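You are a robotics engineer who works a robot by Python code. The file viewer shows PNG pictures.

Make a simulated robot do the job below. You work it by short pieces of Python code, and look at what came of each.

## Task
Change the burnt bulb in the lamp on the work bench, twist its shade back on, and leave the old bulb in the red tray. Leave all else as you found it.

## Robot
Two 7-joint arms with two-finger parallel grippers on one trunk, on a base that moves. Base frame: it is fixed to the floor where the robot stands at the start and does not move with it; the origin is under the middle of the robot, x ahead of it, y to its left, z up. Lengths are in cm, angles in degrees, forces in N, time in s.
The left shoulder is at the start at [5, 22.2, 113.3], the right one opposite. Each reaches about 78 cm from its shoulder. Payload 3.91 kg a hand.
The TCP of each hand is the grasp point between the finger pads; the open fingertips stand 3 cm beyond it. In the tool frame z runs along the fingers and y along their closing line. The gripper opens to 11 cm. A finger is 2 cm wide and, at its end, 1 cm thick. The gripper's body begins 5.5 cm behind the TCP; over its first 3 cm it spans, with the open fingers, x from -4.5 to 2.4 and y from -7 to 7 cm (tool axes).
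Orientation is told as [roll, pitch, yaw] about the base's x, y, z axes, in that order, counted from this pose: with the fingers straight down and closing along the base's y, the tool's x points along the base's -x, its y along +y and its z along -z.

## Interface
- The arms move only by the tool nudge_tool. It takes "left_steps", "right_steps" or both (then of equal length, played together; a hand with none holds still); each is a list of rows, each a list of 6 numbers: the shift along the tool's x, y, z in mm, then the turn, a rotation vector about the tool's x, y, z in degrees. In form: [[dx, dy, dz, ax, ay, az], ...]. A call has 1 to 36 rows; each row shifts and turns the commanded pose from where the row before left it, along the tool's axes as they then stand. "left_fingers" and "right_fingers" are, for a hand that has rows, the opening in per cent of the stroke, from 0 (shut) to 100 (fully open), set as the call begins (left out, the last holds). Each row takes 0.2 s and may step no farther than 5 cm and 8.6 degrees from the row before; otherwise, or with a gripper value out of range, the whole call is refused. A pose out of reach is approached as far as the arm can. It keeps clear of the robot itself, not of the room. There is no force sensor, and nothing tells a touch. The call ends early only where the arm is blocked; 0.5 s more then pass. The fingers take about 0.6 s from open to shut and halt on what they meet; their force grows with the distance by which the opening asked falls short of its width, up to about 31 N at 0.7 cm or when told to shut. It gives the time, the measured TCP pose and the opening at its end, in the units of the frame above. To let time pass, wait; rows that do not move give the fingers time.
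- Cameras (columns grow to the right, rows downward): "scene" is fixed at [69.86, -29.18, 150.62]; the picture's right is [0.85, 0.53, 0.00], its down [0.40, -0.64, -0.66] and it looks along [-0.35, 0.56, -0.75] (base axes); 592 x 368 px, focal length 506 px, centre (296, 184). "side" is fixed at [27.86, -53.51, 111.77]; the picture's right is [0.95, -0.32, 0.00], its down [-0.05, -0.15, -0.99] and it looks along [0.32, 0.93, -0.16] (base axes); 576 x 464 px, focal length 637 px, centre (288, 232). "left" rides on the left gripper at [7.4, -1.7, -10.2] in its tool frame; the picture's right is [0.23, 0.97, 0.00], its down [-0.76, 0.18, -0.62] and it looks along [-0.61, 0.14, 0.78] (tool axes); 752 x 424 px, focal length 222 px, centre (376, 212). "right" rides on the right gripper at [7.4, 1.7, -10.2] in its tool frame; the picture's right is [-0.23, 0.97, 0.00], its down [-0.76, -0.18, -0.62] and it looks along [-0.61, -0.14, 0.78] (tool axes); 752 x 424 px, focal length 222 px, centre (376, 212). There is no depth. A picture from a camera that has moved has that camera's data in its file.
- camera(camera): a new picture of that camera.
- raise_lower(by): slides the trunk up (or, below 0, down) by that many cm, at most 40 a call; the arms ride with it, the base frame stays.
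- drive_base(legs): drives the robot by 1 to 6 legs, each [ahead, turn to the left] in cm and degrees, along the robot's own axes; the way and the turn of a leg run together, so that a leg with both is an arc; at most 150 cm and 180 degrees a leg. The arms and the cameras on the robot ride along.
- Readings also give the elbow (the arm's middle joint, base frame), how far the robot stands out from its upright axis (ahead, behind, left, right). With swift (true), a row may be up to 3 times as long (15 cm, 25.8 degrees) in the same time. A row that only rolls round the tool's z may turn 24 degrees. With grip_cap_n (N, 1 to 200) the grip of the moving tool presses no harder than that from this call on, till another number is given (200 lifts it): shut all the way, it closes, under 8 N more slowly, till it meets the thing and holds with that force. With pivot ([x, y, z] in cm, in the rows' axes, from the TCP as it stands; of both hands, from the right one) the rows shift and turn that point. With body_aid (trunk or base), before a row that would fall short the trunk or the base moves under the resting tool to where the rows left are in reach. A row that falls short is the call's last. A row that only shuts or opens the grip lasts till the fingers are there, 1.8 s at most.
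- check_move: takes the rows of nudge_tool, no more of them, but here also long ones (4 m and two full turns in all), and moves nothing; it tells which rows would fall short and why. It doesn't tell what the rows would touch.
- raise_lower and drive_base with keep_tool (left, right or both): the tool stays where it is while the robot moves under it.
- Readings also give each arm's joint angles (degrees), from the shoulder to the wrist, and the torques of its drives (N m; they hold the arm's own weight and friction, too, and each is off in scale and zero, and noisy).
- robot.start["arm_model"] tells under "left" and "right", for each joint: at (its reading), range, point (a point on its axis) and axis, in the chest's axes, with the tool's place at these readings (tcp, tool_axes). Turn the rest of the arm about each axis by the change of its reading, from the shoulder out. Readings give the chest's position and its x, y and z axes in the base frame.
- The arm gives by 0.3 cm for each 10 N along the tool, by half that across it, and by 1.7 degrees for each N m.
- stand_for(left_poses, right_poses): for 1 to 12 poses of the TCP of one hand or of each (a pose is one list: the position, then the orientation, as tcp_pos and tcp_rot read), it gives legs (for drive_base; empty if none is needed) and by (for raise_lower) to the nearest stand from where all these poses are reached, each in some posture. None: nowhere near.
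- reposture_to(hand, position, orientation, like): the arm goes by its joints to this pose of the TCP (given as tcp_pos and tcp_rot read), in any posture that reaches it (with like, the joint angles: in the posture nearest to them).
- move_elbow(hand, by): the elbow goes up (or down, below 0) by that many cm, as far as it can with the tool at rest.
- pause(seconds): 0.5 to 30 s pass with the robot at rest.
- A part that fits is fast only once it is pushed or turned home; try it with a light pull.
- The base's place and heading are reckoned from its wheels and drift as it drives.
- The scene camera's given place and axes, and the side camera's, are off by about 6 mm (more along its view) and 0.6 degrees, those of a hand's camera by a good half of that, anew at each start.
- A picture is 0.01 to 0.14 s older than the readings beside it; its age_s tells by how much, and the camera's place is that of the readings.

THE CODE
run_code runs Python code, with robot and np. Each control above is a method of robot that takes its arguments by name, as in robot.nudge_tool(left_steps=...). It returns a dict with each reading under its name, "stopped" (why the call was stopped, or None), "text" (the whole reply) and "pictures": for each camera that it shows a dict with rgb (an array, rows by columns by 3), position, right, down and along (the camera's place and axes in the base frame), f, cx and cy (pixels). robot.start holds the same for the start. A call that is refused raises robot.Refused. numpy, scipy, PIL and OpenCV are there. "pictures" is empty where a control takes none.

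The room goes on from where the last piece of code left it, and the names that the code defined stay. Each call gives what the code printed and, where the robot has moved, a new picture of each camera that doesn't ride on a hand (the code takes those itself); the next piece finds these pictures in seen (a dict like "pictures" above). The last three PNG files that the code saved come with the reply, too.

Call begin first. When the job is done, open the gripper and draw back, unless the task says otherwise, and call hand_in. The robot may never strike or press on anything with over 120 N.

Request:
begin()

```text
The code runs in /workdir/runs/start0.
time_s: 0.0
left_tcp_pos: [38.13, 23.84, 100.2]
left_tcp_rot: [0.0, -0.1, -0.1]
left_gripper_width: 11.03
left_joint angles: [97.2, 60.2, -86.5, 117.9, -82.4, 96.8, -121.7]
left_joint torques: [14.4, -0.86, 3.88, -0.63, 0.0, 0.06, -0.05]
left_elbow: [21.3, 47.26, 115.87]
right_tcp_pos: [39.31, -8.99, 107.94]
right_tcp_rot: [0.0, 0.0, 0.0]
right_gripper_width: 11.0
right_joint angles: [97.3, 29.3, -72.5, 104.0, -78.1, 108.7, -102.4]
right_joint torques: [11.95, 0.27, 4.63, -1.98, 0.05, -0.11, -0.08]
right_elbow: [31.62, -35.09, 117.37]
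trunk travel left (down, up): [-37.5, 10.7]
robot x, y, heading: [-0.07, -0.08, -0.1]
stands out: [43.8, 29.3, 53.3, 41.5]
chest position: [0.03, -0.0, 113.31]
chest axes: [[1.0, 0.0, 0.0], [0.0, 1.0, 0.0], [0.0, 0.0, 1.0]]
at 0 s; pictures: scene, side
```

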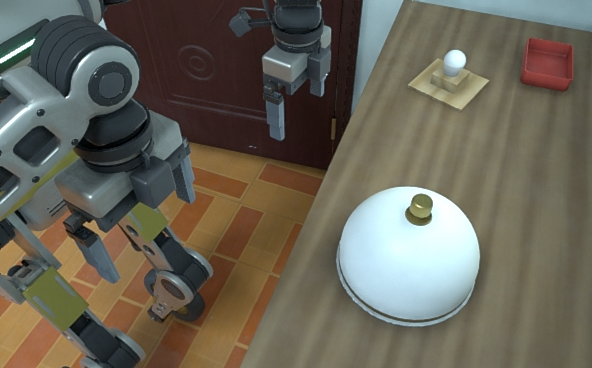

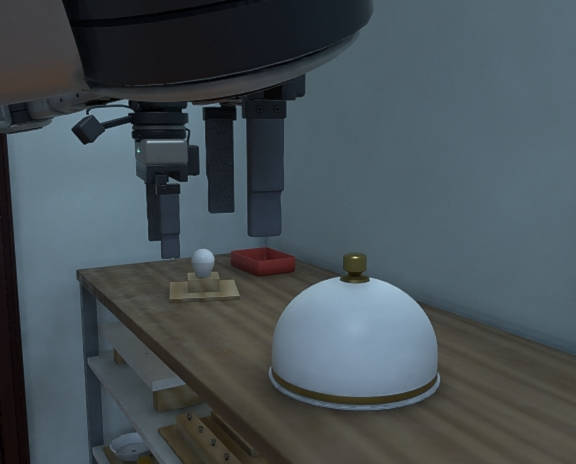

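```python
from PIL import Image
import json
print(robot.start.keys())
print(robot.start['text'])
print(robot.start['arm_model'])
for k,p in robot.start['pictures'].items():
    print(k,{a:b for a,b in p.items() if a!='rgb'})
def save(p,name,s=2,box=None):
    im=Image.fromarray(np.asarray(p['rgb']).astype(np.uint8))
    if box: im=im.crop(box)
    im=im.resize((int(im.width*s),int(im.height*s)),Image.LANCZOS)
    im.save(name)
L=robot.camera(camera='left'); R=robot.camera(camera='right')
print(L.keys(), L['text'])
pl=L['pictures']['left']; pr=R['pictures']['right']
print({a:b for a,b in pl.items() if a!='rgb'})
save(pl,'l.png',1.5); save(pr,'r.png',1.5)
save(robot.start['pictures']['scene'],'s.png',2)
```

```text
dict_keys(['stopped', 'text', 'time_s', 'left_tcp_pos', 'left_tcp_rot', 'left_gripper_width', 'left_joint angles', 'left_joint torques', 'left_elbow', 'right_tcp_pos', 'right_tcp_rot', 'right_gripper_width', 'right_joint angles', 'right_joint torques', 'right_elbow', 'trunk travel left (down, up)', 'robot x, y, heading', 'stands out', 'chest position', 'chest axes', 'pictures', 'arm_model'])
time_s: 0.0
left_tcp_pos: [38.13, 23.84, 100.2]
left_tcp_rot: [0.0, -0.1, -0.1]
left_gripper_width: 11.03
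left_joint angles: [97.2, 60.2, -86.5, 117.9, -82.4, 96.8, -121.7]
left_joint torques: [14.4, -0.86, 3.88, -0.63, 0.0, 0.06, -0.05]
left_elbow: [21.3, 47.26, 115.87]
right_tcp_pos: [39.31, -8.99, 107.94]
right_tcp_rot: [0.0, 0.0, 0.0]
right_gripper_width: 11.0
right_joint angles: [97.3, 29.3, -72.5, 104.0, -78.1, 108.7, -102.4]
right_joint torques: [11.95, 0.27, 4.63, -1.98, 0.05, -0.11, -0.08]
right_elbow: [31.62, -35.09, 117.37]
trunk travel left (down, up): [-37.5, 10.7]
robot x, y, heading: [-0.07, -0.08, -0.1]
stands out: [43.8, 29.3, 53.3, 41.5]
chest position: [0.03, -0.0, 113.31]
chest axes: [[1.0, 0.0, 0.0], [0.0, 1.0, 0.0], [0.0, 0.0, 1.0]]
{'left': {'at': [97.15, 60.21, -86.54, 117.88, -82.36, 96.8, -121.74], 'range': [[-66.0, 170.0], [-23.0, 147.0], [-147.0, 147.0], [2.0, 144.0], [-164.0, 164.0], [-115.0, 115.0], [-172.0, 172.0]], 'point': [[5.0, 15.78, 0.0], [5.0, 22.22, 0.0], [9.4, 29.97, 0.55], [21.37, 47.06, 2.18], [27.86, 40.35, 3.54], [38.09, 23.82, 5.88], [38.1, 23.82, 0.38]], 'axis': [[0.0, -1.0, 0.0], [-0.1245, 0.0, 0.9922], [-0.493, -0.8678, -0.0619], [0.1763, -0.03, -0.9839], [-0.5226, 0.8442, -0.1194], [0.8502, 0.5265, 0.0012], [-0.0016, 0.0003, 1.0]], 'slides': [False, False, False, False, False, False, False], 'tcp': [38.12, 23.81, -13.12], 'tool_axes': [[-1.0, -0.0004, -0.0016], [-0.0004, 1.0, -0.0003], [0.0016, -0.0003, -1.0]]}, 'right': {'at': [97.33, 29.35, -72.47, 103.99, -78.13, 108.71, -102.38], 'range': [[-66.0, 170.0], [-23.0, 147.0], [-147.0, 147.0], [2.0, 144.0], [-164.0, 164.0], [-115.0, 115.0], [-172.0, 172.0]], 'point': [[5.0, -15.78, 0.0], [5.0, -22.22, 0.0], [12.72, -26.6, 0.99], [31.58, -35.15, 4.03], [35.34, -27.17, 7.37], [39.32, -9.06, 13.66], [39.32, -9.05, 8.16]], 'axis': [[0.0, -1.0, 0.0], [0.1277, 0.0, -0.9918], [0.8645,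 -0.4901, 0.1113], [-0.2681, -0.2625, 0.9269], [0.2035, 0.925, 0.3208], [-0.9767, 0.2148, 0.0002], [-0.0001, 0.0001, -1.0]], 'slides': [False, False, False, False, False, False, False], 'tcp': [39.32, -9.05, -5.34], 'tool_axes': [[-1.0, 0.0004, 0.0001], [0.0004, 1.0, 0.0001], [-0.0001, 0.0001, -1.0]]}}
scene {'position': array([ 69.86, -29.18, 150.62]), 'right': array([0.8506, 0.5258, 0.    ]), 'down': array([ 0.395 , -0.6389, -0.6601]), 'along': array([-0.3471,  0.5615, -0.7512]), 'f': 505.5, 'cx': 296.0, 'cy': 184.0, 'age_s': 0.049}
right {'position': array([ 32.04,  -7.34, 118.23]), 'right': array([ 2.282e-01,  9.735e-01, -1.000e-04]), 'down': array([ 0.7607, -0.1783,  0.6242]), 'along': array([ 0.6076, -0.1426, -0.7813]), 'f': 221.9, 'cx': 376.0, 'cy': 212.0, 'age_s': 0.038}
left {'position': array([ 30.64,  21.96, 110.35]), 'right': array([-0.2269,  0.974 , -0.    ]), 'down': array([0.7596, 0.1769, 0.6258]), 'along': array([ 0.6096,  0.1419, -0.7799]), 'f': 221.9, 'cx': 376.0, 'cy': 212.0, 'age_s': 0.054}
side {'position': array([ 27.86, -53.51, 111.77]), 'right': array([ 0.9465, -0.3227,  0.    ]), 'down': array([-0.052 , -0.1525, -0.9869]), 'along': array([ 0.3185,  0.9341, -0.1611]), 'f': 637.4, 'cx': 288.0, 'cy': 232.0, 'age_s': 0.041}
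dict_keys(['stopped', 'text', 'taken', 'pictures']) taken
{'position': array([ 30.64,  21.96, 110.35]), 'right': array([-0.2269,  0.974 , -0.    ]), 'down': array([0.7596, 0.1769, 0.6258]), 'along': array([ 0.6096,  0.1419, -0.7799]), 'f': 221.9, 'cx': 376.0, 'cy': 212.0, 'age_s': 0.054}
at 0 s; pictures: l.png, r.png, s.png
```

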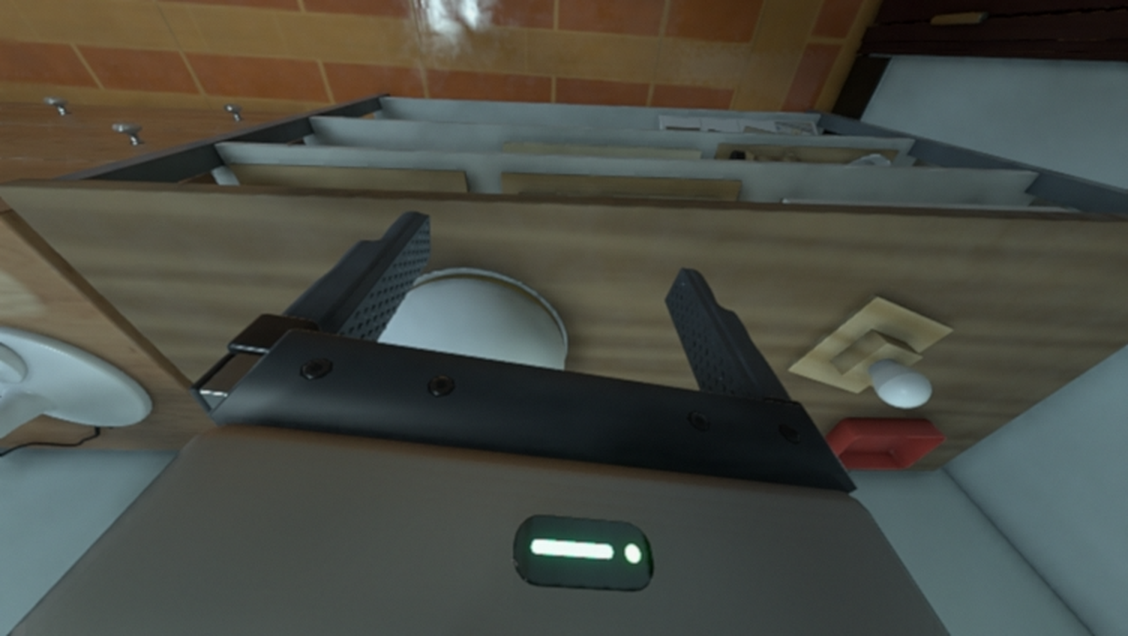

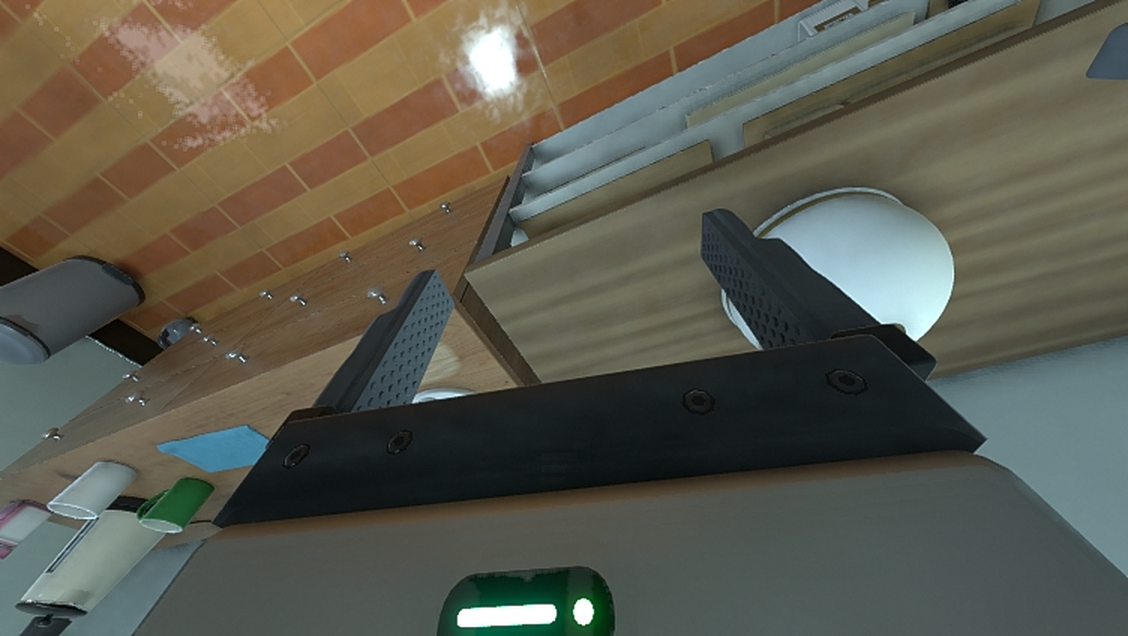

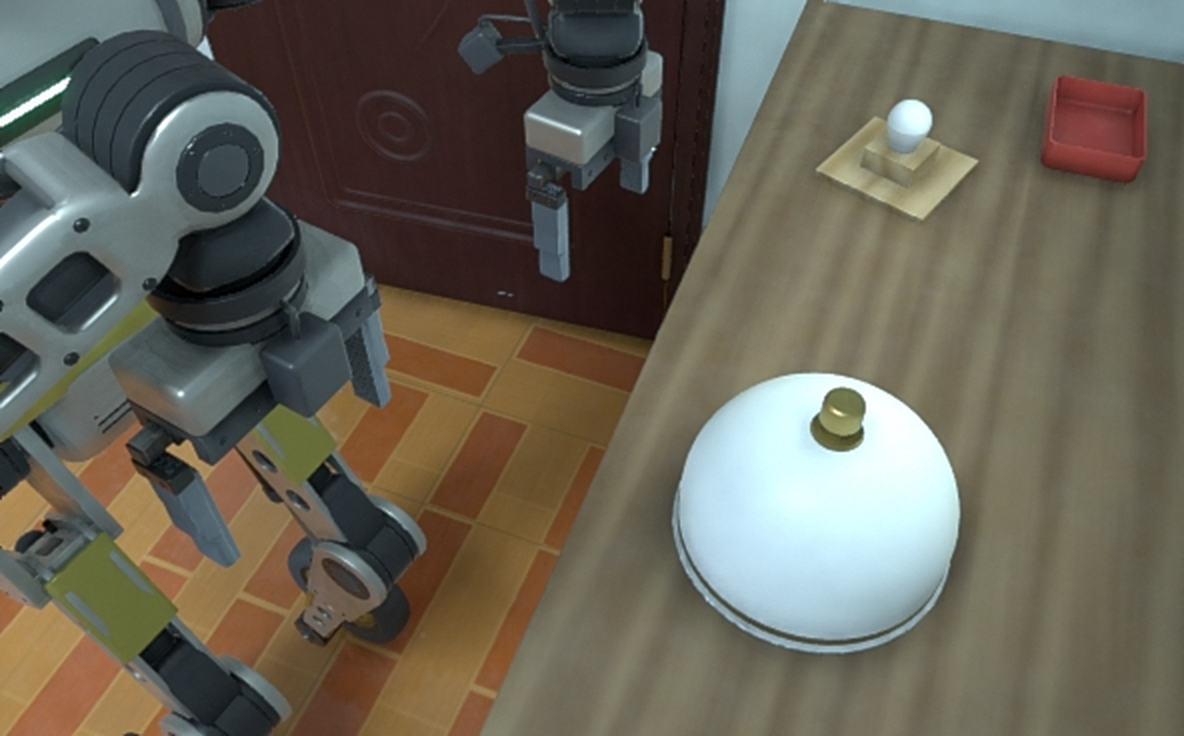

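```python
from scipy.spatial.transform import Rotation as Rot
def ray(p,u,v):
    d=np.array(p['along'])+np.array(p['right'])*(u-p['cx'])/p['f']+np.array(p['down'])*(v-p['cy'])/p['f']
    return np.array(p['position'],float),d/np.linalg.norm(d)
def tri(*obs):
    A=np.zeros((3,3));b=np.zeros(3);rs=[]
    for p,u,v in obs:
        o,d=ray(p,u,v);M=np.eye(3)-np.outer(d,d);A+=M;b+=M@o;rs.append((o,M))
    x=np.linalg.solve(A,b)
    return x.round(2),[round(float(np.linalg.norm(M@(x-o))),2) for o,M in rs]
def onz(p,u,v,z):
    o,d=ray(p,u,v);return (o+d*(z-o[2])/d[2]).round(2)
def proj(p,x):
    x=np.asarray(x,float)-p['position'];z=x@p['along']
    return np.stack([p['cx']+p['f']*(x@p['right'])/z,p['cy']+p['f']*(x@p['down'])/z],-1)
S0=robot.start['pictures']['scene'];D0=robot.start['pictures']['side']
save(S0,'a.png',6,(325,170,495,340)); save(D0,'b.png',5,(255,240,455,420))
im1=Image.fromarray(S0['rgb']).crop((395,20,592,120)).resize((197*5,500),Image.LANCZOS)
im2=Image.fromarray(D0['rgb']).crop((150,225,347,325)).resize((197*5,500),Image.LANCZOS)
im=Image.new('RGB',(985,1000));im.paste(im1,(0,0));im.paste(im2,(0,500));im.save('c.png')
print('knob',tri((S0,421.5,201),(D0,355,256)))
print('bulb',tri((S0,455,60),(D0,203,260)))
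```

```text
knob (array([61.21, 18.25, 95.88]), [0.03, 0.03])
bulb (array([51.04, 66.16, 86.78]), [0.32, 0.32])
at 0 s; pictures: a.png, b.png, c.png
```

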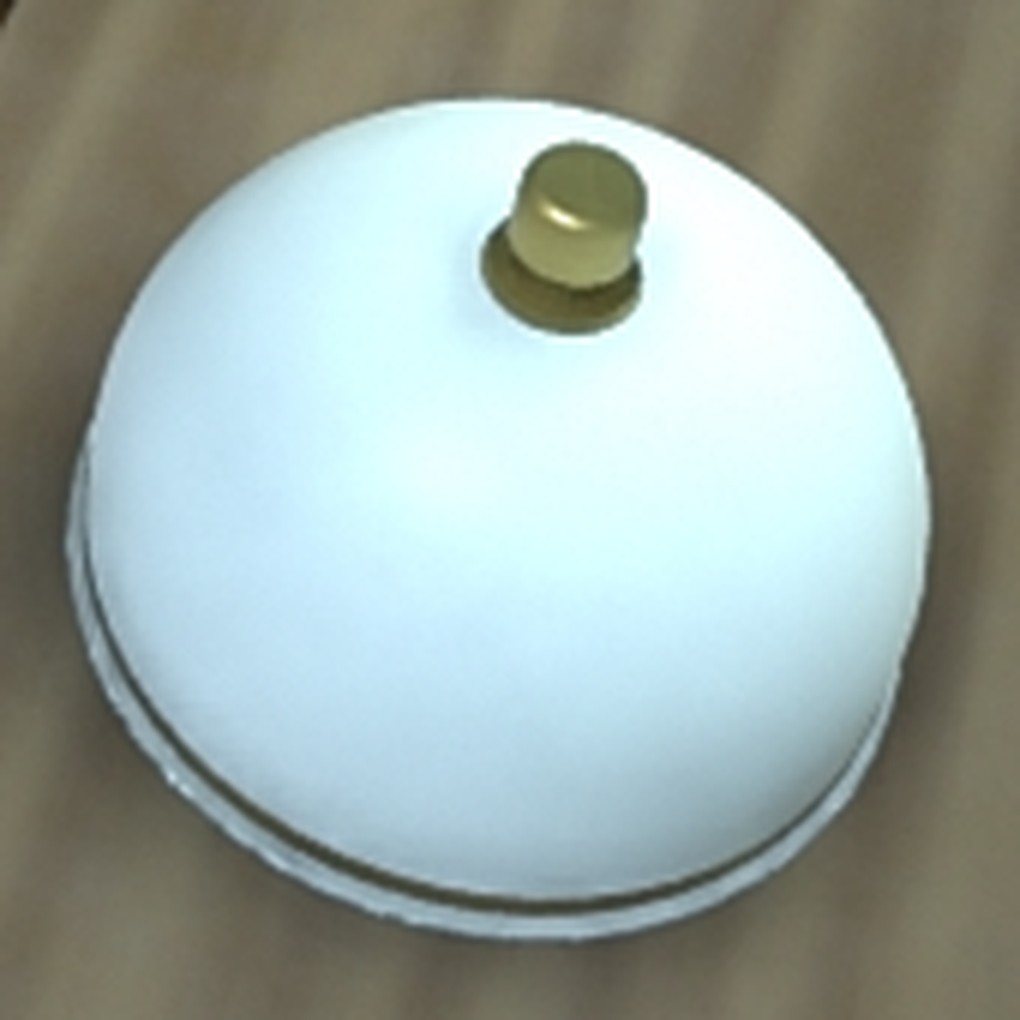

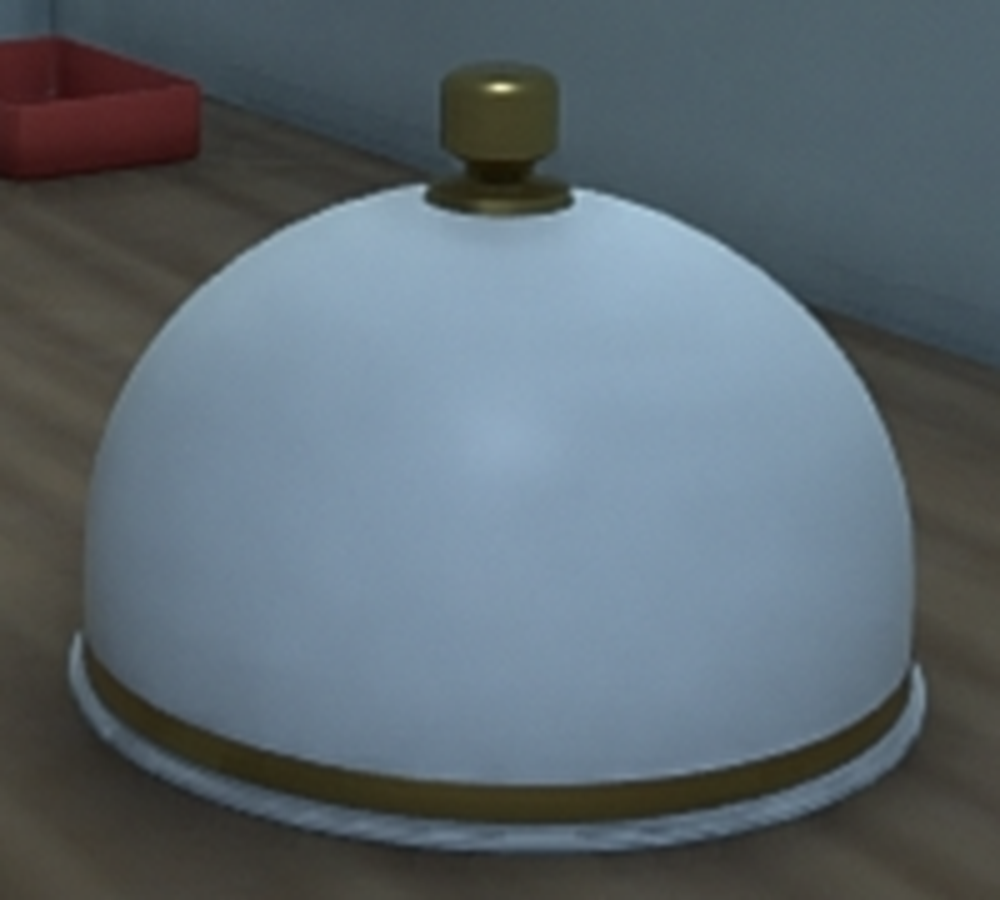

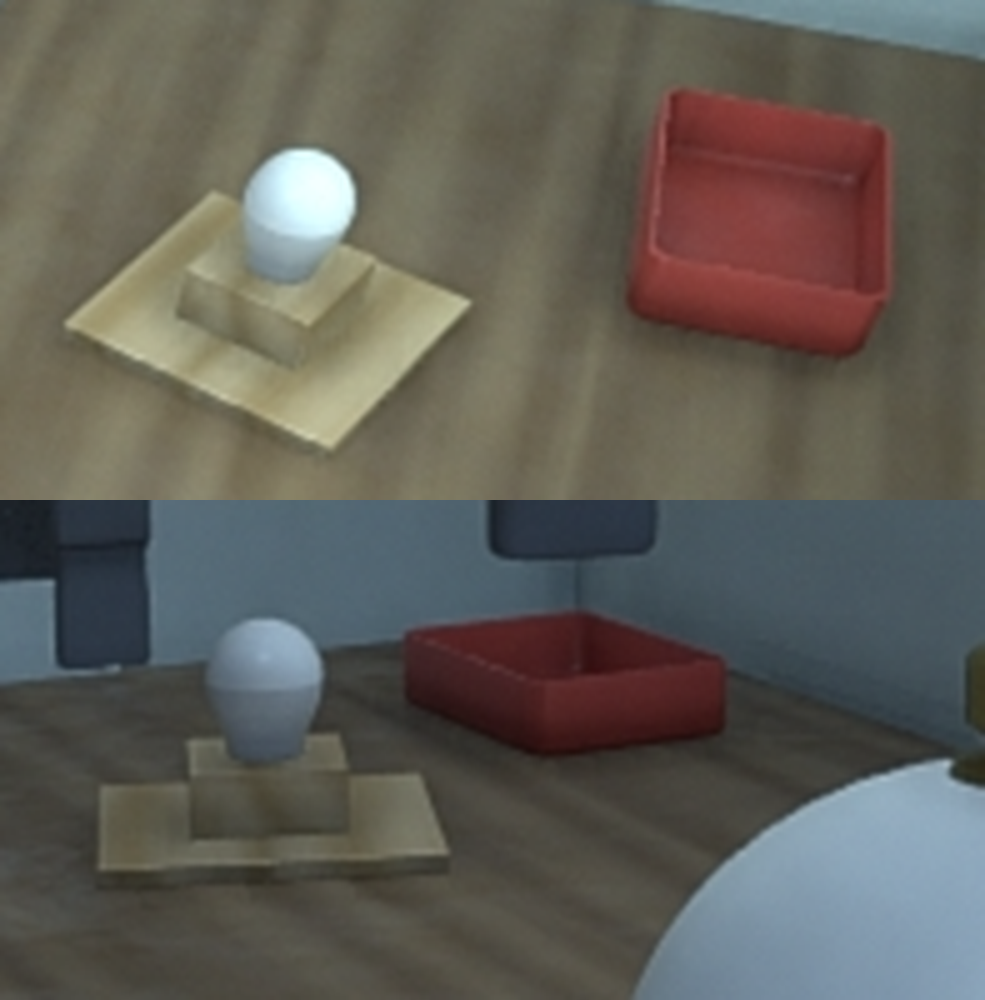

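```python
sc=lambda u,v:(S0,395+u/5,20+v/5)
sd=lambda u,v:(D0,150+u/5,225+(v-500)/5)
for n,a,b in [('plFL',(66,324),(98,871)),('plFR',(331,449),(449,856)),('plBR',(471,303),(420,774)),('plBL',(215,191),(101,787)),
  ('blkFL',(186,269),(190,775)),('blkFR',(307,323),(349,770)),('blkBR',(376,260),(343,735)),
  ('trNL',(655,252),(545,682)),('trNR',(885,297),(725,657)),('trFR',(888,125),(583,612)),('trFL',(670,90),(405,632)),('bulbc',(300,204),(265,677))]:
    print(n,tri(sc(*a),sd(*b)))
sc2=lambda u,v:(S0,325+u/6,170+v/6)
sd2=lambda u,v:(D0,255+u/5,240+v/5)
print('knobtop',tri(sc2(583,185),sd2(500,72)))
print('flange',tri(sc2(562,275),sd2(500,195)))
k=np.array([61.2,18.25,95.9])
dist=(k-D0['position'])@D0['along'];print(dist,'knob dia',118/5*dist/D0['f'],'dome',830/5*(dist+2)/D0['f'])
print('bulb dia',118/5*((np.array([51,66,86])-D0['position'])@D0['along'])/D0['f'])
for z in (78,79,80):
    print(z,[onz(S0,u,v,z) for u,v in [(404,1),(241,367),(590,32)]],[onz(D0,u,v,z) for u,v in [(77,270),(275,462),(268,249),(575,350)]])
```

```text
plFL (array([43.68, 60.54, 81.01]), [0.23, 0.23])
plFR (array([56.47, 58.76, 80.89]), [0.19, 0.19])
plBR (array([58.47, 71.37, 81.04]), [0.26, 0.26])
plBL (array([45.67, 73.36, 81.06]), [0.29, 0.29])
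blkFL (array([47.61, 63.4 , 83.67]), [0.26, 0.26])
blkFR (array([53.45, 62.47, 83.66]), [0.32, 0.32])
blkBR (array([54.5 , 68.21, 83.71]), [0.34, 0.34])
trNL (array([64.76, 74.88, 83.86]), [0.4, 0.4])
trNR (array([73.88, 77.18, 83.8 ]), [0.21, 0.21])
trFR (array([71.28, 90.69, 83.69]), [0.38, 0.38])
trFL (array([61.91, 88.2 , 83.76]), [0.37, 0.37])
bulbc (array([51.06, 66.09, 86.68]), [0.27, 0.27])
knobtop (array([61.25, 18.23, 96.06]), [0.03, 0.03])
flange (array([61.35, 18.18, 92.85]), [0.09, 0.09])
80.206463 knob dia 2.9696776385315347 dome 21.409276526513963
bulb dia 4.559899436460621
78 [array([26.14, 99.14, 78.  ]), array([48.1 , -9.16, 78.  ]), array([ 73.65, 110.02,  78.  ])] [array([ 28.18, 104.92,  78.  ]), array([46.17,  4.32, 78.  ]), array([ 79.65, 115.89,  78.  ]), array([100.06,  21.2 ,  78.  ])]
79 [array([26.74, 97.37, 79.  ]), array([48.4 , -9.43, 79.  ]), array([ 73.6, 108.1,  79. ])] [array([ 28.17, 100.23,  79.  ]), array([45.63,  2.6 , 79.  ]), array([ 78.11, 110.87,  79.  ]), array([97.92, 18.98, 79.  ])]
80 [array([27.35, 95.61, 80.  ]), array([48.7 , -9.71, 80.  ]), array([ 73.54, 106.18,  80.  ])] [array([28.16, 95.54, 80.  ]), array([45.09,  0.89, 80.  ]), array([ 76.58, 105.86,  80.  ]), array([95.78, 16.77, 80.  ])]
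at 0 s; pictures: none, as the robot has not moved
```

```python
R0=np.diag([-1.,1,-1])
def rpy2R(r): return Rot.from_euler('xyz',r,degrees=True).as_matrix()@R0
def R2rpy(R): return Rot.from_matrix(R@R0).as_euler('xyz',degrees=True)
st={'r':robot.start}
def pose(h):
    r=st['r'];return np.array(r[h+'_tcp_pos'],float),rpy2R(r[h+'_tcp_rot'])
def rows_between(p0,Ra,p1,Rb,step=2.5,astep=7.0,n=None):
    rv=Rot.from_matrix(Ra.T@Rb).as_rotvec()
    if n is None: n=max(1,int(np.ceil(np.linalg.norm(p1-p0)/step-1e-9)),int(np.ceil(np.degrees(np.linalg.norm(rv))/astep-1e-9)))
    rows=[];Rc=Ra.copy();dR=Rot.from_rotvec(rv/n).as_matrix()
    for i in range(n):
        d=Rc.T@(p1-p0)/n*10
        rows.append([float(x) for x in list(d)+list(np.degrees(rv/n))]);Rc=Rc@dR
    return rows
def show(r,hs=('left','right')):
    print('t',r.get('time_s'),'stopped',r.get('stopped'))
    for h in hs: print(' ',h,r[h+'_tcp_pos'],r[h+'_tcp_rot'],'w',r[h+'_gripper_width'],'q',r[h+'_joint angles'],'tq',r[h+'_joint torques'],'el',r[h+'_elbow'])
def nud(h,rows,fingers=None,quiet=False,**kw):
    r=None
    for i in range(0,len(rows),36):
        a={h+'_steps':rows[i:i+36]}
        if fingers is not None:a[h+'_fingers']=fingers
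        r=robot.nudge_tool(**a,**kw);st['r']=r
        if r['stopped']:
            print('STOPPED',r['stopped']);break
    if not quiet: show(r,(h,))
    return r
def goto(h,p,rpy=None,step=2.5,astep=7.0,fingers=None,check=False,quiet=False,**kw):
    p0,Ra=pose(h);Rb=Ra if rpy is None else rpy2R(rpy)
    rows=rows_between(p0,Ra,np.array(p,float),Rb,step,astep)
    if check:
        return robot.check_move(**{h+'_steps':rows[:36]})['text']
    return nud(h,rows,fingers,quiet=quiet,**kw)
def cam(c): return robot.camera(camera=c)['pictures'][c]
print('wheel',onz(S0,190,305,6),onz(S0,190,318,0),onz(S0,152,272,6))
for nm,kw in [('lamp both',dict(left_poses=[[61.3,18.2,95,0,0,0],[61.3,18.2,112,0,0,0],[61.3,18.2,86,0,0,0]],right_poses=[[61.3,18.2,95,0,0,0],[61.3,18.2,112,0,0,0],[61.3,18.2,86,0,0,0]])),
 ('lamp+spare',dict(left_poses=[[61.3,18.2,95,0,0,0],[51,66,87,0,0,40],[51,66,97,0,0,40]],right_poses=[[61.3,18.2,95,0,0,0],[61.3,18.2,112,0,0,0],[61.3,18.2,86,0,0,0]])),
 ('tray',dict(left_poses=[[68,82.7,85,0,0,30]])),
 ('tray tilt',dict(left_poses=[[68,82.7,85,0,-35,30]]))]:
    try: print(nm,robot.stand_for(**kw)['text'])
    except Exception as e: print(nm,e)
```

```text
wheel [ 1.32 18.27  6.  ] [ 1.43 16.66  0.  ] [-17.07  21.     6.  ]
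lamp both legs: [[15.0, 0.0], [0.0, 15.0]]
by: 0.0
lamp+spare legs: [[0.0, 71.6], [23.72, 0.0], [0.0, -71.6]]
by: 0.0
tray legs: [[0.0, -90.0], [-60.0, 0.0], [0.0, 30.0]]
by: -10.0
tray tilt legs: [[0.0, 78.7], [38.24, 0.0], [0.0, -93.7]]
by: 0.0
at 0 s; pictures: scene, side
```

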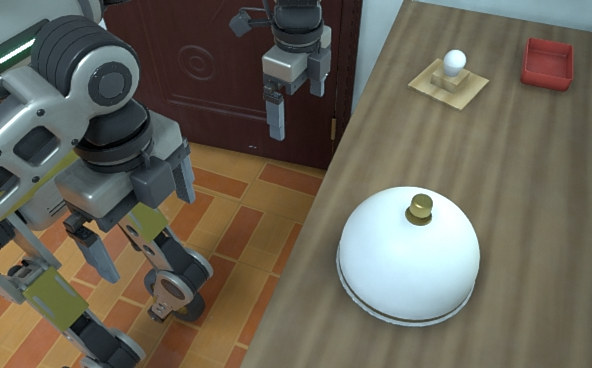

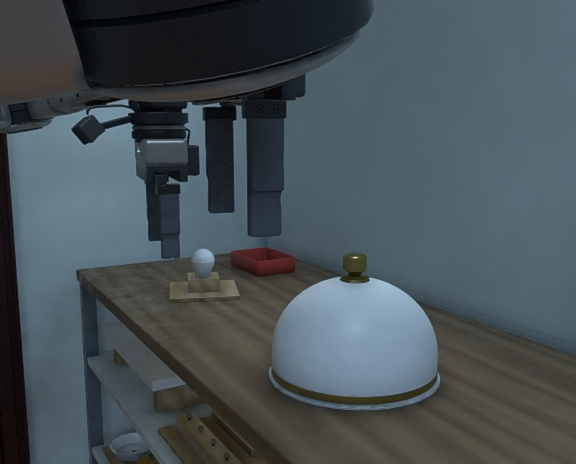

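```python
goto('left',[38.1,23.8,108],[0,0,0])
r=nud('left',[[0,0,0,0,0,-15]]*7)
pa=cam('left');save(pa,'a.png',1.5)
r=nud('left',[[0,0,0,0,0,-15]]*6)
pb=cam('left');save(pb,'b.png',1.5)
print(r['text'])
```

```text
t 1.2 stopped None
  left [37.82, 24.01, 107.89] [0.0, -0.1, -0.1] w 11.03 q [104.6, 57.6, -80.4, 113.1, -73.7, 106.8, -121.4] tq [15.06, -2.05, 4.02, -0.99, 0.04, 0.11, -0.01] el [22.07, 46.32, 118.34]
t 3.1 stopped None
  left [38.04, 23.82, 108.04] [0.2, -0.2, 105.2] w 11.03 q [110.7, 57.4, -87.8, 112.4, -71.7, 103.9, -17.4] tq [15.05, -1.8, 3.89, -1.26, 0.0, 0.03, -0.07] el [21.3, 46.03, 119.51]
t 4.8 stopped None
  left [38.31, 23.81, 107.87] [0.0, 0.0, -164.7] w 11.03 q [116.9, 57.2, -95.5, 112.4, -70.0, 100.3, 71.4] tq [14.27, -3.3, 3.77, -1.62, -0.07, 0.06, -0.02] el [20.73, 46.21, 121.04]
time_s: 4.8
left_tcp_pos: [38.31, 23.81, 107.87]
left_tcp_rot: [0.0, 0.0, -164.7]
left_gripper_width: 11.03
left_joint angles: [116.9, 57.2, -95.5, 112.4, -70.0, 100.3, 71.4]
left_joint torques: [14.27, -3.3, 3.77, -1.62, -0.07, 0.06, -0.02]
left_elbow: [20.73, 46.21, 121.04]
right_tcp_pos: [39.31, -8.99, 107.93]
right_tcp_rot: [0.0, 0.0, 0.0]
right_gripper_width: 11.0
right_joint angles: [97.4, 29.3, -72.4, 103.9, -78.1, 108.8, -102.4]
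right_joint torques: [12.1, 0.44, 4.77, -2.11, 0.05, -0.1, -0.08]
right_elbow: [31.62, -35.09, 117.37]
left joints allow a turn about the tool's z of: [240.0, -100.0]
trunk travel left (down, up): [-37.5, 10.7]
robot x, y, heading: [-0.07, -0.08, -0.1]
stands out: [47.5, 29.3, 52.5, 41.5]
chest position: [0.1, -0.02, 113.21]
chest axes: [[1.0, 0.0, 0.0], [0.0, 1.0, 0.0], [0.0, 0.0, 1.0]]
at 5 s; pictures: scene, side, a.png, b.png
```

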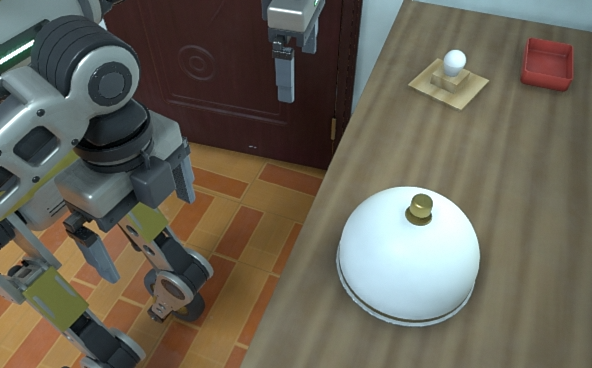

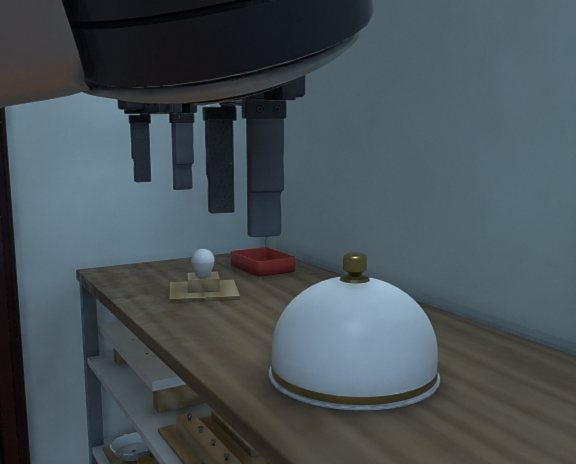

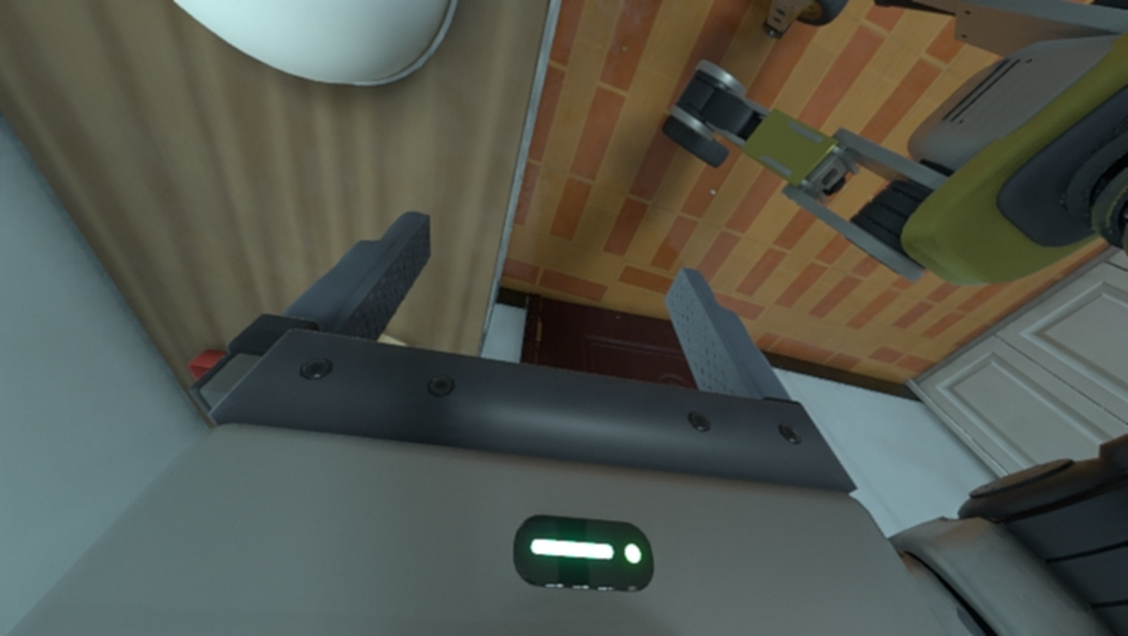

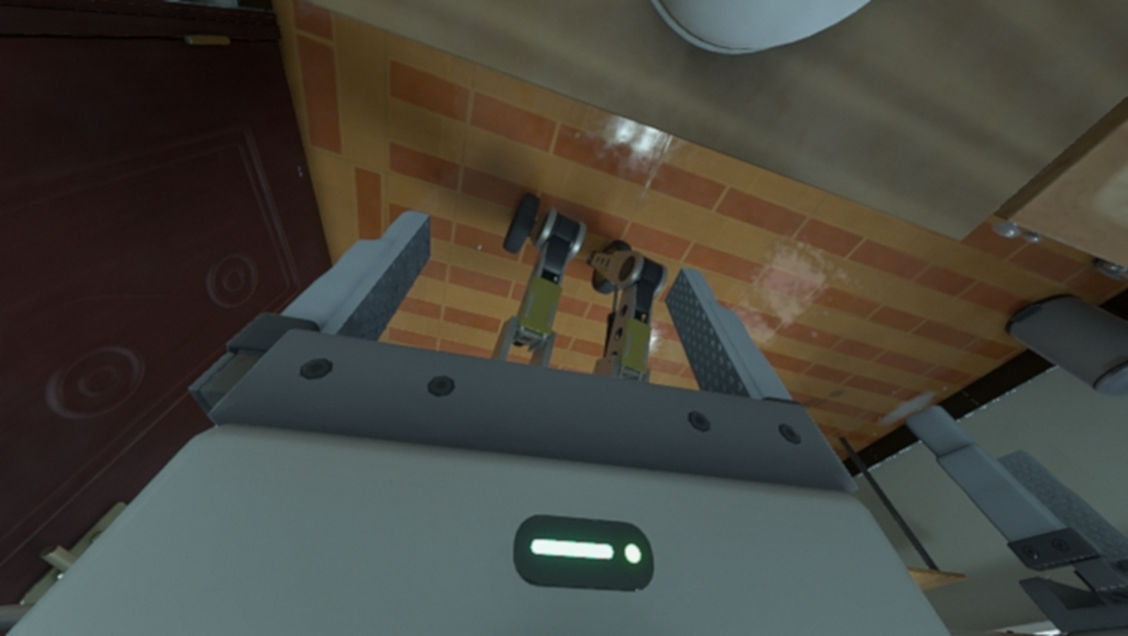

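```python
ang=np.radians(10.9);nv=np.array([np.cos(ang),np.sin(ang),0]);ev=np.array([-np.sin(ang),np.cos(ang),0])
ne=lambda p:(round(float(np.dot(p,nv)),1),round(float(np.dot(p,ev)),1))
print('ankle',tri((pa,705/1.5,95/1.5),(pb,562/1.5,232/1.5)))
print('wheel',tri((pa,695/1.5,140/1.5),(pb,521/1.5,223/1.5)), onz(pa,668/1.5,120/1.5,8),onz(pb,530/1.5,195/1.5,8))
for u,v in [(530,295),(680,322),(910,400)]: q=onz(pa,u/1.5,v/1.5,0);print('door',q,ne(q))
for u,v in [(280,40),(330,255)]: q=onz(pb,u/1.5,v/1.5,0);print('door',q,ne(q))
for u,v in [(555,5),(490,330)]: q=onz(pa,u/1.5,v/1.5,80);print('edge',q,ne(q))
for u,v in [(330,10),(960,240)]: q=onz(pb,u/1.5,v/1.5,80);print('edge',q,ne(q))
for z in (55,65,75): print('pelvis',z,onz(pa,910/1.5,150/1.5,z),onz(pa,905/1.5,240/1.5,z+15),onz(pa,990/1.5,70/1.5,z+10))
r=nud('left',[[0,0,0,0,0,15]]*13)
```

```text
ankle (array([ 9.77,  8.97, 28.68]), [0.36, 0.36])
wheel (array([-12.53,  16.82, -16.04]), [0.41, 0.41]) [ 7.94 16.49  8.  ] [ 7.55 20.08  8.  ]
door [15.67 96.13  0.  ] (33.6, 91.4)
door [-51.38  77.37   0.  ] (-35.8, 85.7)
door [-205.17   60.33    0.  ] (-190.1, 98.0)
door [10.45 97.04  0.  ] (28.6, 93.3)
door [-53.97  79.23   0.  ] (-38.0, 88.0)
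edge [43.79 14.8  80.  ] (45.8, 6.3)
edge [36.03 51.25 80.  ] (45.1, 43.5)
edge [37.95 46.15 80.  ] (46.0, 38.1)
edge [ 52.12 -24.05  80.  ] (46.6, -33.5)
pelvis 55 [-17.46   0.49  55.  ] [-16.1   12.16  70.  ] [-7.31 -7.09 65.  ]
pelvis 65 [-8.06  3.13 65.  ] [-4.04 13.19 80.  ] [ 1.95 -2.52 75.  ]
pelvis 75 [ 1.35  5.77 75.  ] [ 8.01 14.23 90.  ] [11.21  2.04 85.  ]
t 7.8 stopped None
  left [38.07, 23.85, 108.08] [-0.2, 0.0, 0.1] w 11.03 q [105.6, 57.1, -80.9, 112.1, -73.1, 106.8, -121.7] tq [14.02, -1.81, 3.64, -0.97, -0.05, 0.12, -0.07] el [22.06, 46.04, 118.38]
at 8 s; pictures: scene, side
```

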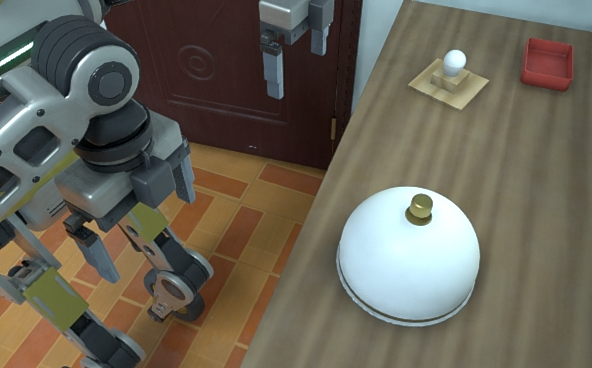

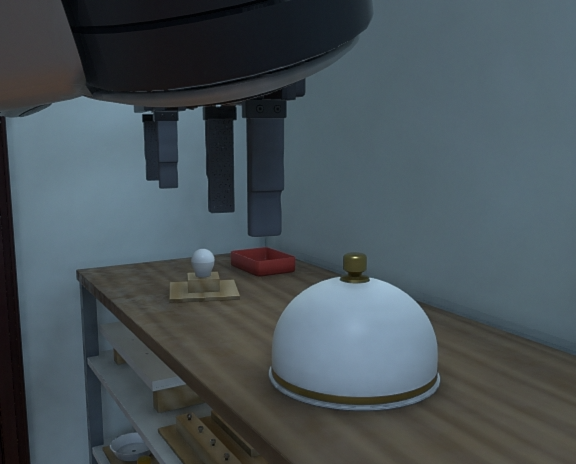

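```python
r=robot.drive_base(legs=[[0,62.3],[25.6,0]]);st['r']=r;print(r['stopped'],r['robot x, y, heading'])
if not r['stopped']:
    r=robot.drive_base(legs=[[0,10.9-r['robot x, y, heading'][2]]]);st['r']=r;print(r['stopped'],r['robot x, y, heading'])
print(r['text'])
save(cam('left'),'a.png',1.5);save(cam('right'),'b.png',1.5)
```

```text
None [10.63, 22.97, 65.3]
None [10.17, 23.19, 10.7]
time_s: 15.4
left_tcp_pos: [43.38, 53.73, 108.01]
left_tcp_rot: [0.0, 0.0, 11.1]
left_gripper_width: 11.03
left_joint angles: [105.5, 57.0, -80.9, 112.4, -73.1, 106.8, -121.2]
left_joint torques: [14.28, -1.2, 3.71, -1.37, -0.04, -0.01, -0.05]
left_elbow: [23.47, 72.74, 118.09]
right_tcp_pos: [50.88, 21.71, 107.88]
right_tcp_rot: [0.1, 0.0, 10.8]
right_gripper_width: 11.0
right_joint angles: [97.6, 29.2, -72.3, 103.8, -77.9, 109.0, -102.3]
right_joint torques: [12.57, -0.04, 4.54, -1.83, 0.08, -0.13, -0.05]
right_elbow: [48.13, -5.32, 116.89]
trunk travel left (down, up): [-37.2, 11.0]
robot x, y, heading: [10.17, 23.19, 10.7]
stands out: [43.8, 29.3, 52.6, 41.5]
chest position: [10.55, 23.15, 113.05]
chest axes: [[0.982, 0.1891, 0.0], [-0.1891, 0.982, -0.0001], [0.0, 0.0001, 1.0]]
at 15 s; pictures: scene, side, a.png, b.png
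```

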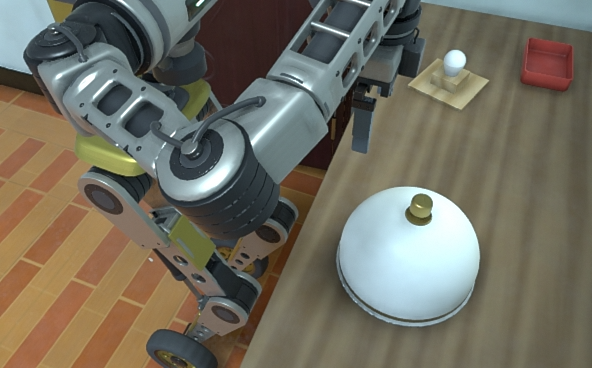

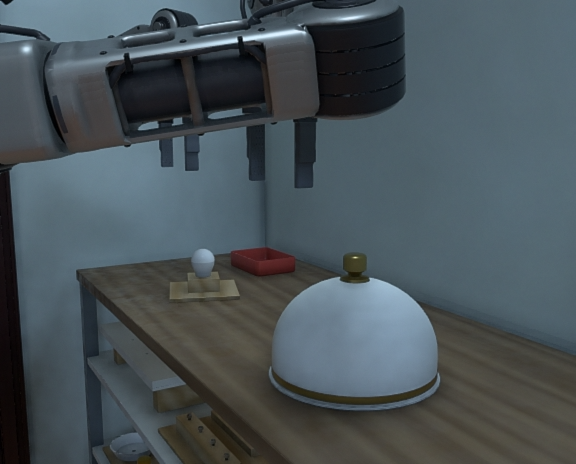

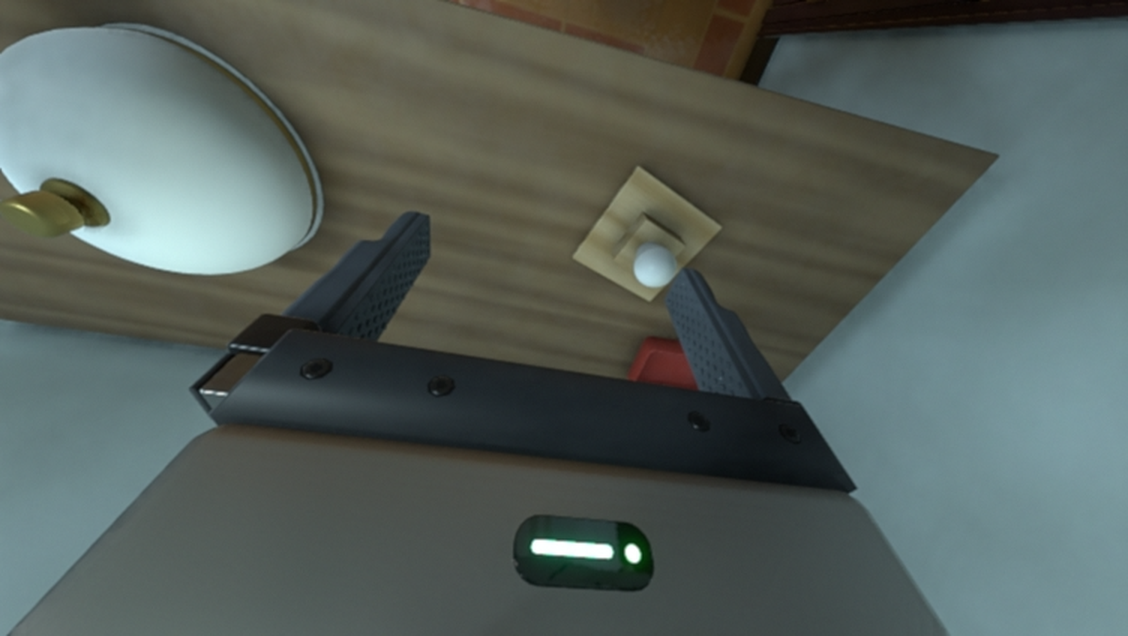

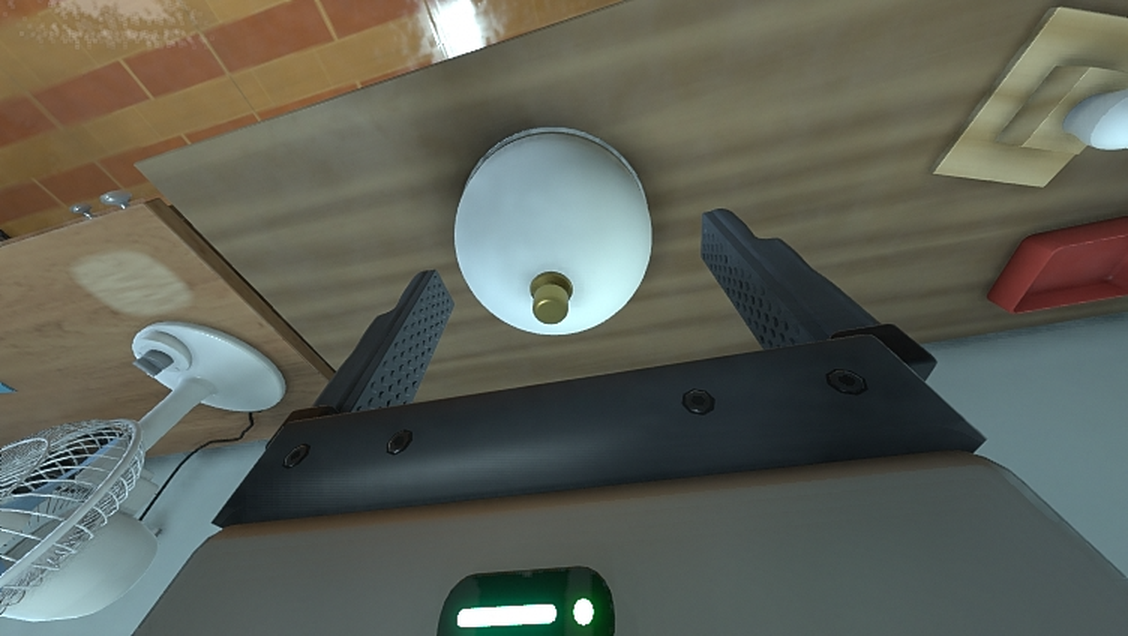

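```python
r=robot.drive_base(legs=[[8,0]]);st['r']=r;print(r['stopped'],r['robot x, y, heading'],ne(r['robot x, y, heading'][:2]+[0]));show(r)
pl=cam('left');pr=cam('right')
save(pl,'a.png',1.5);save(pr,'b.png',1.5)
print(proj(pr,[61.25,18.23,96.06])*1.5,proj(pl,[51.06,66.09,86.68])*1.5)
for p,o in [([61.3,18.2,88],[0,0,0]),([61.3,18.2,100],[0,0,0]),([51,66,87],[0,0,11]),([68,82.7,86],[0,0,30]),([68,82.7,86],[0,-25,30])]:
    print(p,o,goto('left',p,o,check=True))
```

```text
stopped in leg 1: the robot was blocked (the scanner: something stands in the base's way); the commanded pose is now the measured one [11.5, 23.27, 10.9] (15.7, 20.7)
t 17.6 stopped stopped in leg 1: the robot was blocked (the scanner: something stands in the base's way); the commanded pose is now the measured one
  left [44.31, 53.86, 107.97] [0.0, 0.0, 11.1] w 11.03 q [105.5, 57.0, -80.9, 112.3, -73.1, 106.8, -121.2] tq [14.73, -1.66, 3.8, -1.25, -0.01, 0.05, -0.03] el [24.32, 72.74, 118.44]
  right [51.75, 21.92, 108.02] [0.1, 0.0, 10.8] w 11.0 q [97.6, 29.2, -72.3, 103.8, -77.9, 109.0, -102.3] tq [11.9, 0.27, 4.65, -1.96, 0.04, -0.11, -0.08] el [48.82, -4.94, 117.12]
[522.86366149 315.35798668] [641.65059651 274.02467867]
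[61.3, 18.2, 88] [0, 0, 0] left hand would fall short: row 12, 13, 14, 15, 16, 17, 18 (row 12: the arm would meet the other arm; short by 1.2 cm and 0.0 degrees; no clear posture reaches the last pose from here; it does with the base 20.0 cm ahead and 0.0 to the left; it does with the tool turned by [-30.0, 0.0, 0.0] degrees about the base axes; with body_aid the robot looks for a place from which the rows are in reach)
[61.3, 18.2, 100] [0, 0, 0] left hand would fall short: row 12, 13, 14, 15, 16, 17 (row 12: the arm would meet the other arm; short by 2.3 cm and 1.0 degrees; no clear posture reaches the last pose from here; it does with the base 20.0 cm ahead and 0.0 to the left and the trunk moved by -15.0; it does with the tool turned by [-30.0, 0.0, 0.0] degrees about the base axes; with body_aid the robot looks for a place from which the rows are in reach)
[51, 66, 87] [0, 0, 11] every row is in reach
[68, 82.7, 86] [0, 0, 30] left hand would fall short: row 14, 15, 16, 17, 18 (row 14: joint 7 at its end (1 is at the shoulder); short by 1.2 cm and 0.0 degrees; no clear posture reaches the last pose from here; it does with the base 20.0 cm ahead and 0.0 to the left; with body_aid the robot looks for a place from which the rows are in reach)
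[68, 82.7, 86] [0, -25, 30] left hand would fall short: row 18 (row 18: joint 7 at its end (1 is at the shoulder); short by 1.3 cm and 1.0 degrees; the last pose is in reach with the trunk moved by -10.0 cm; with body_aid the robot looks for a place from which the rows are in reach)
at 18 s; pictures: scene, side, a.png, b.png
```

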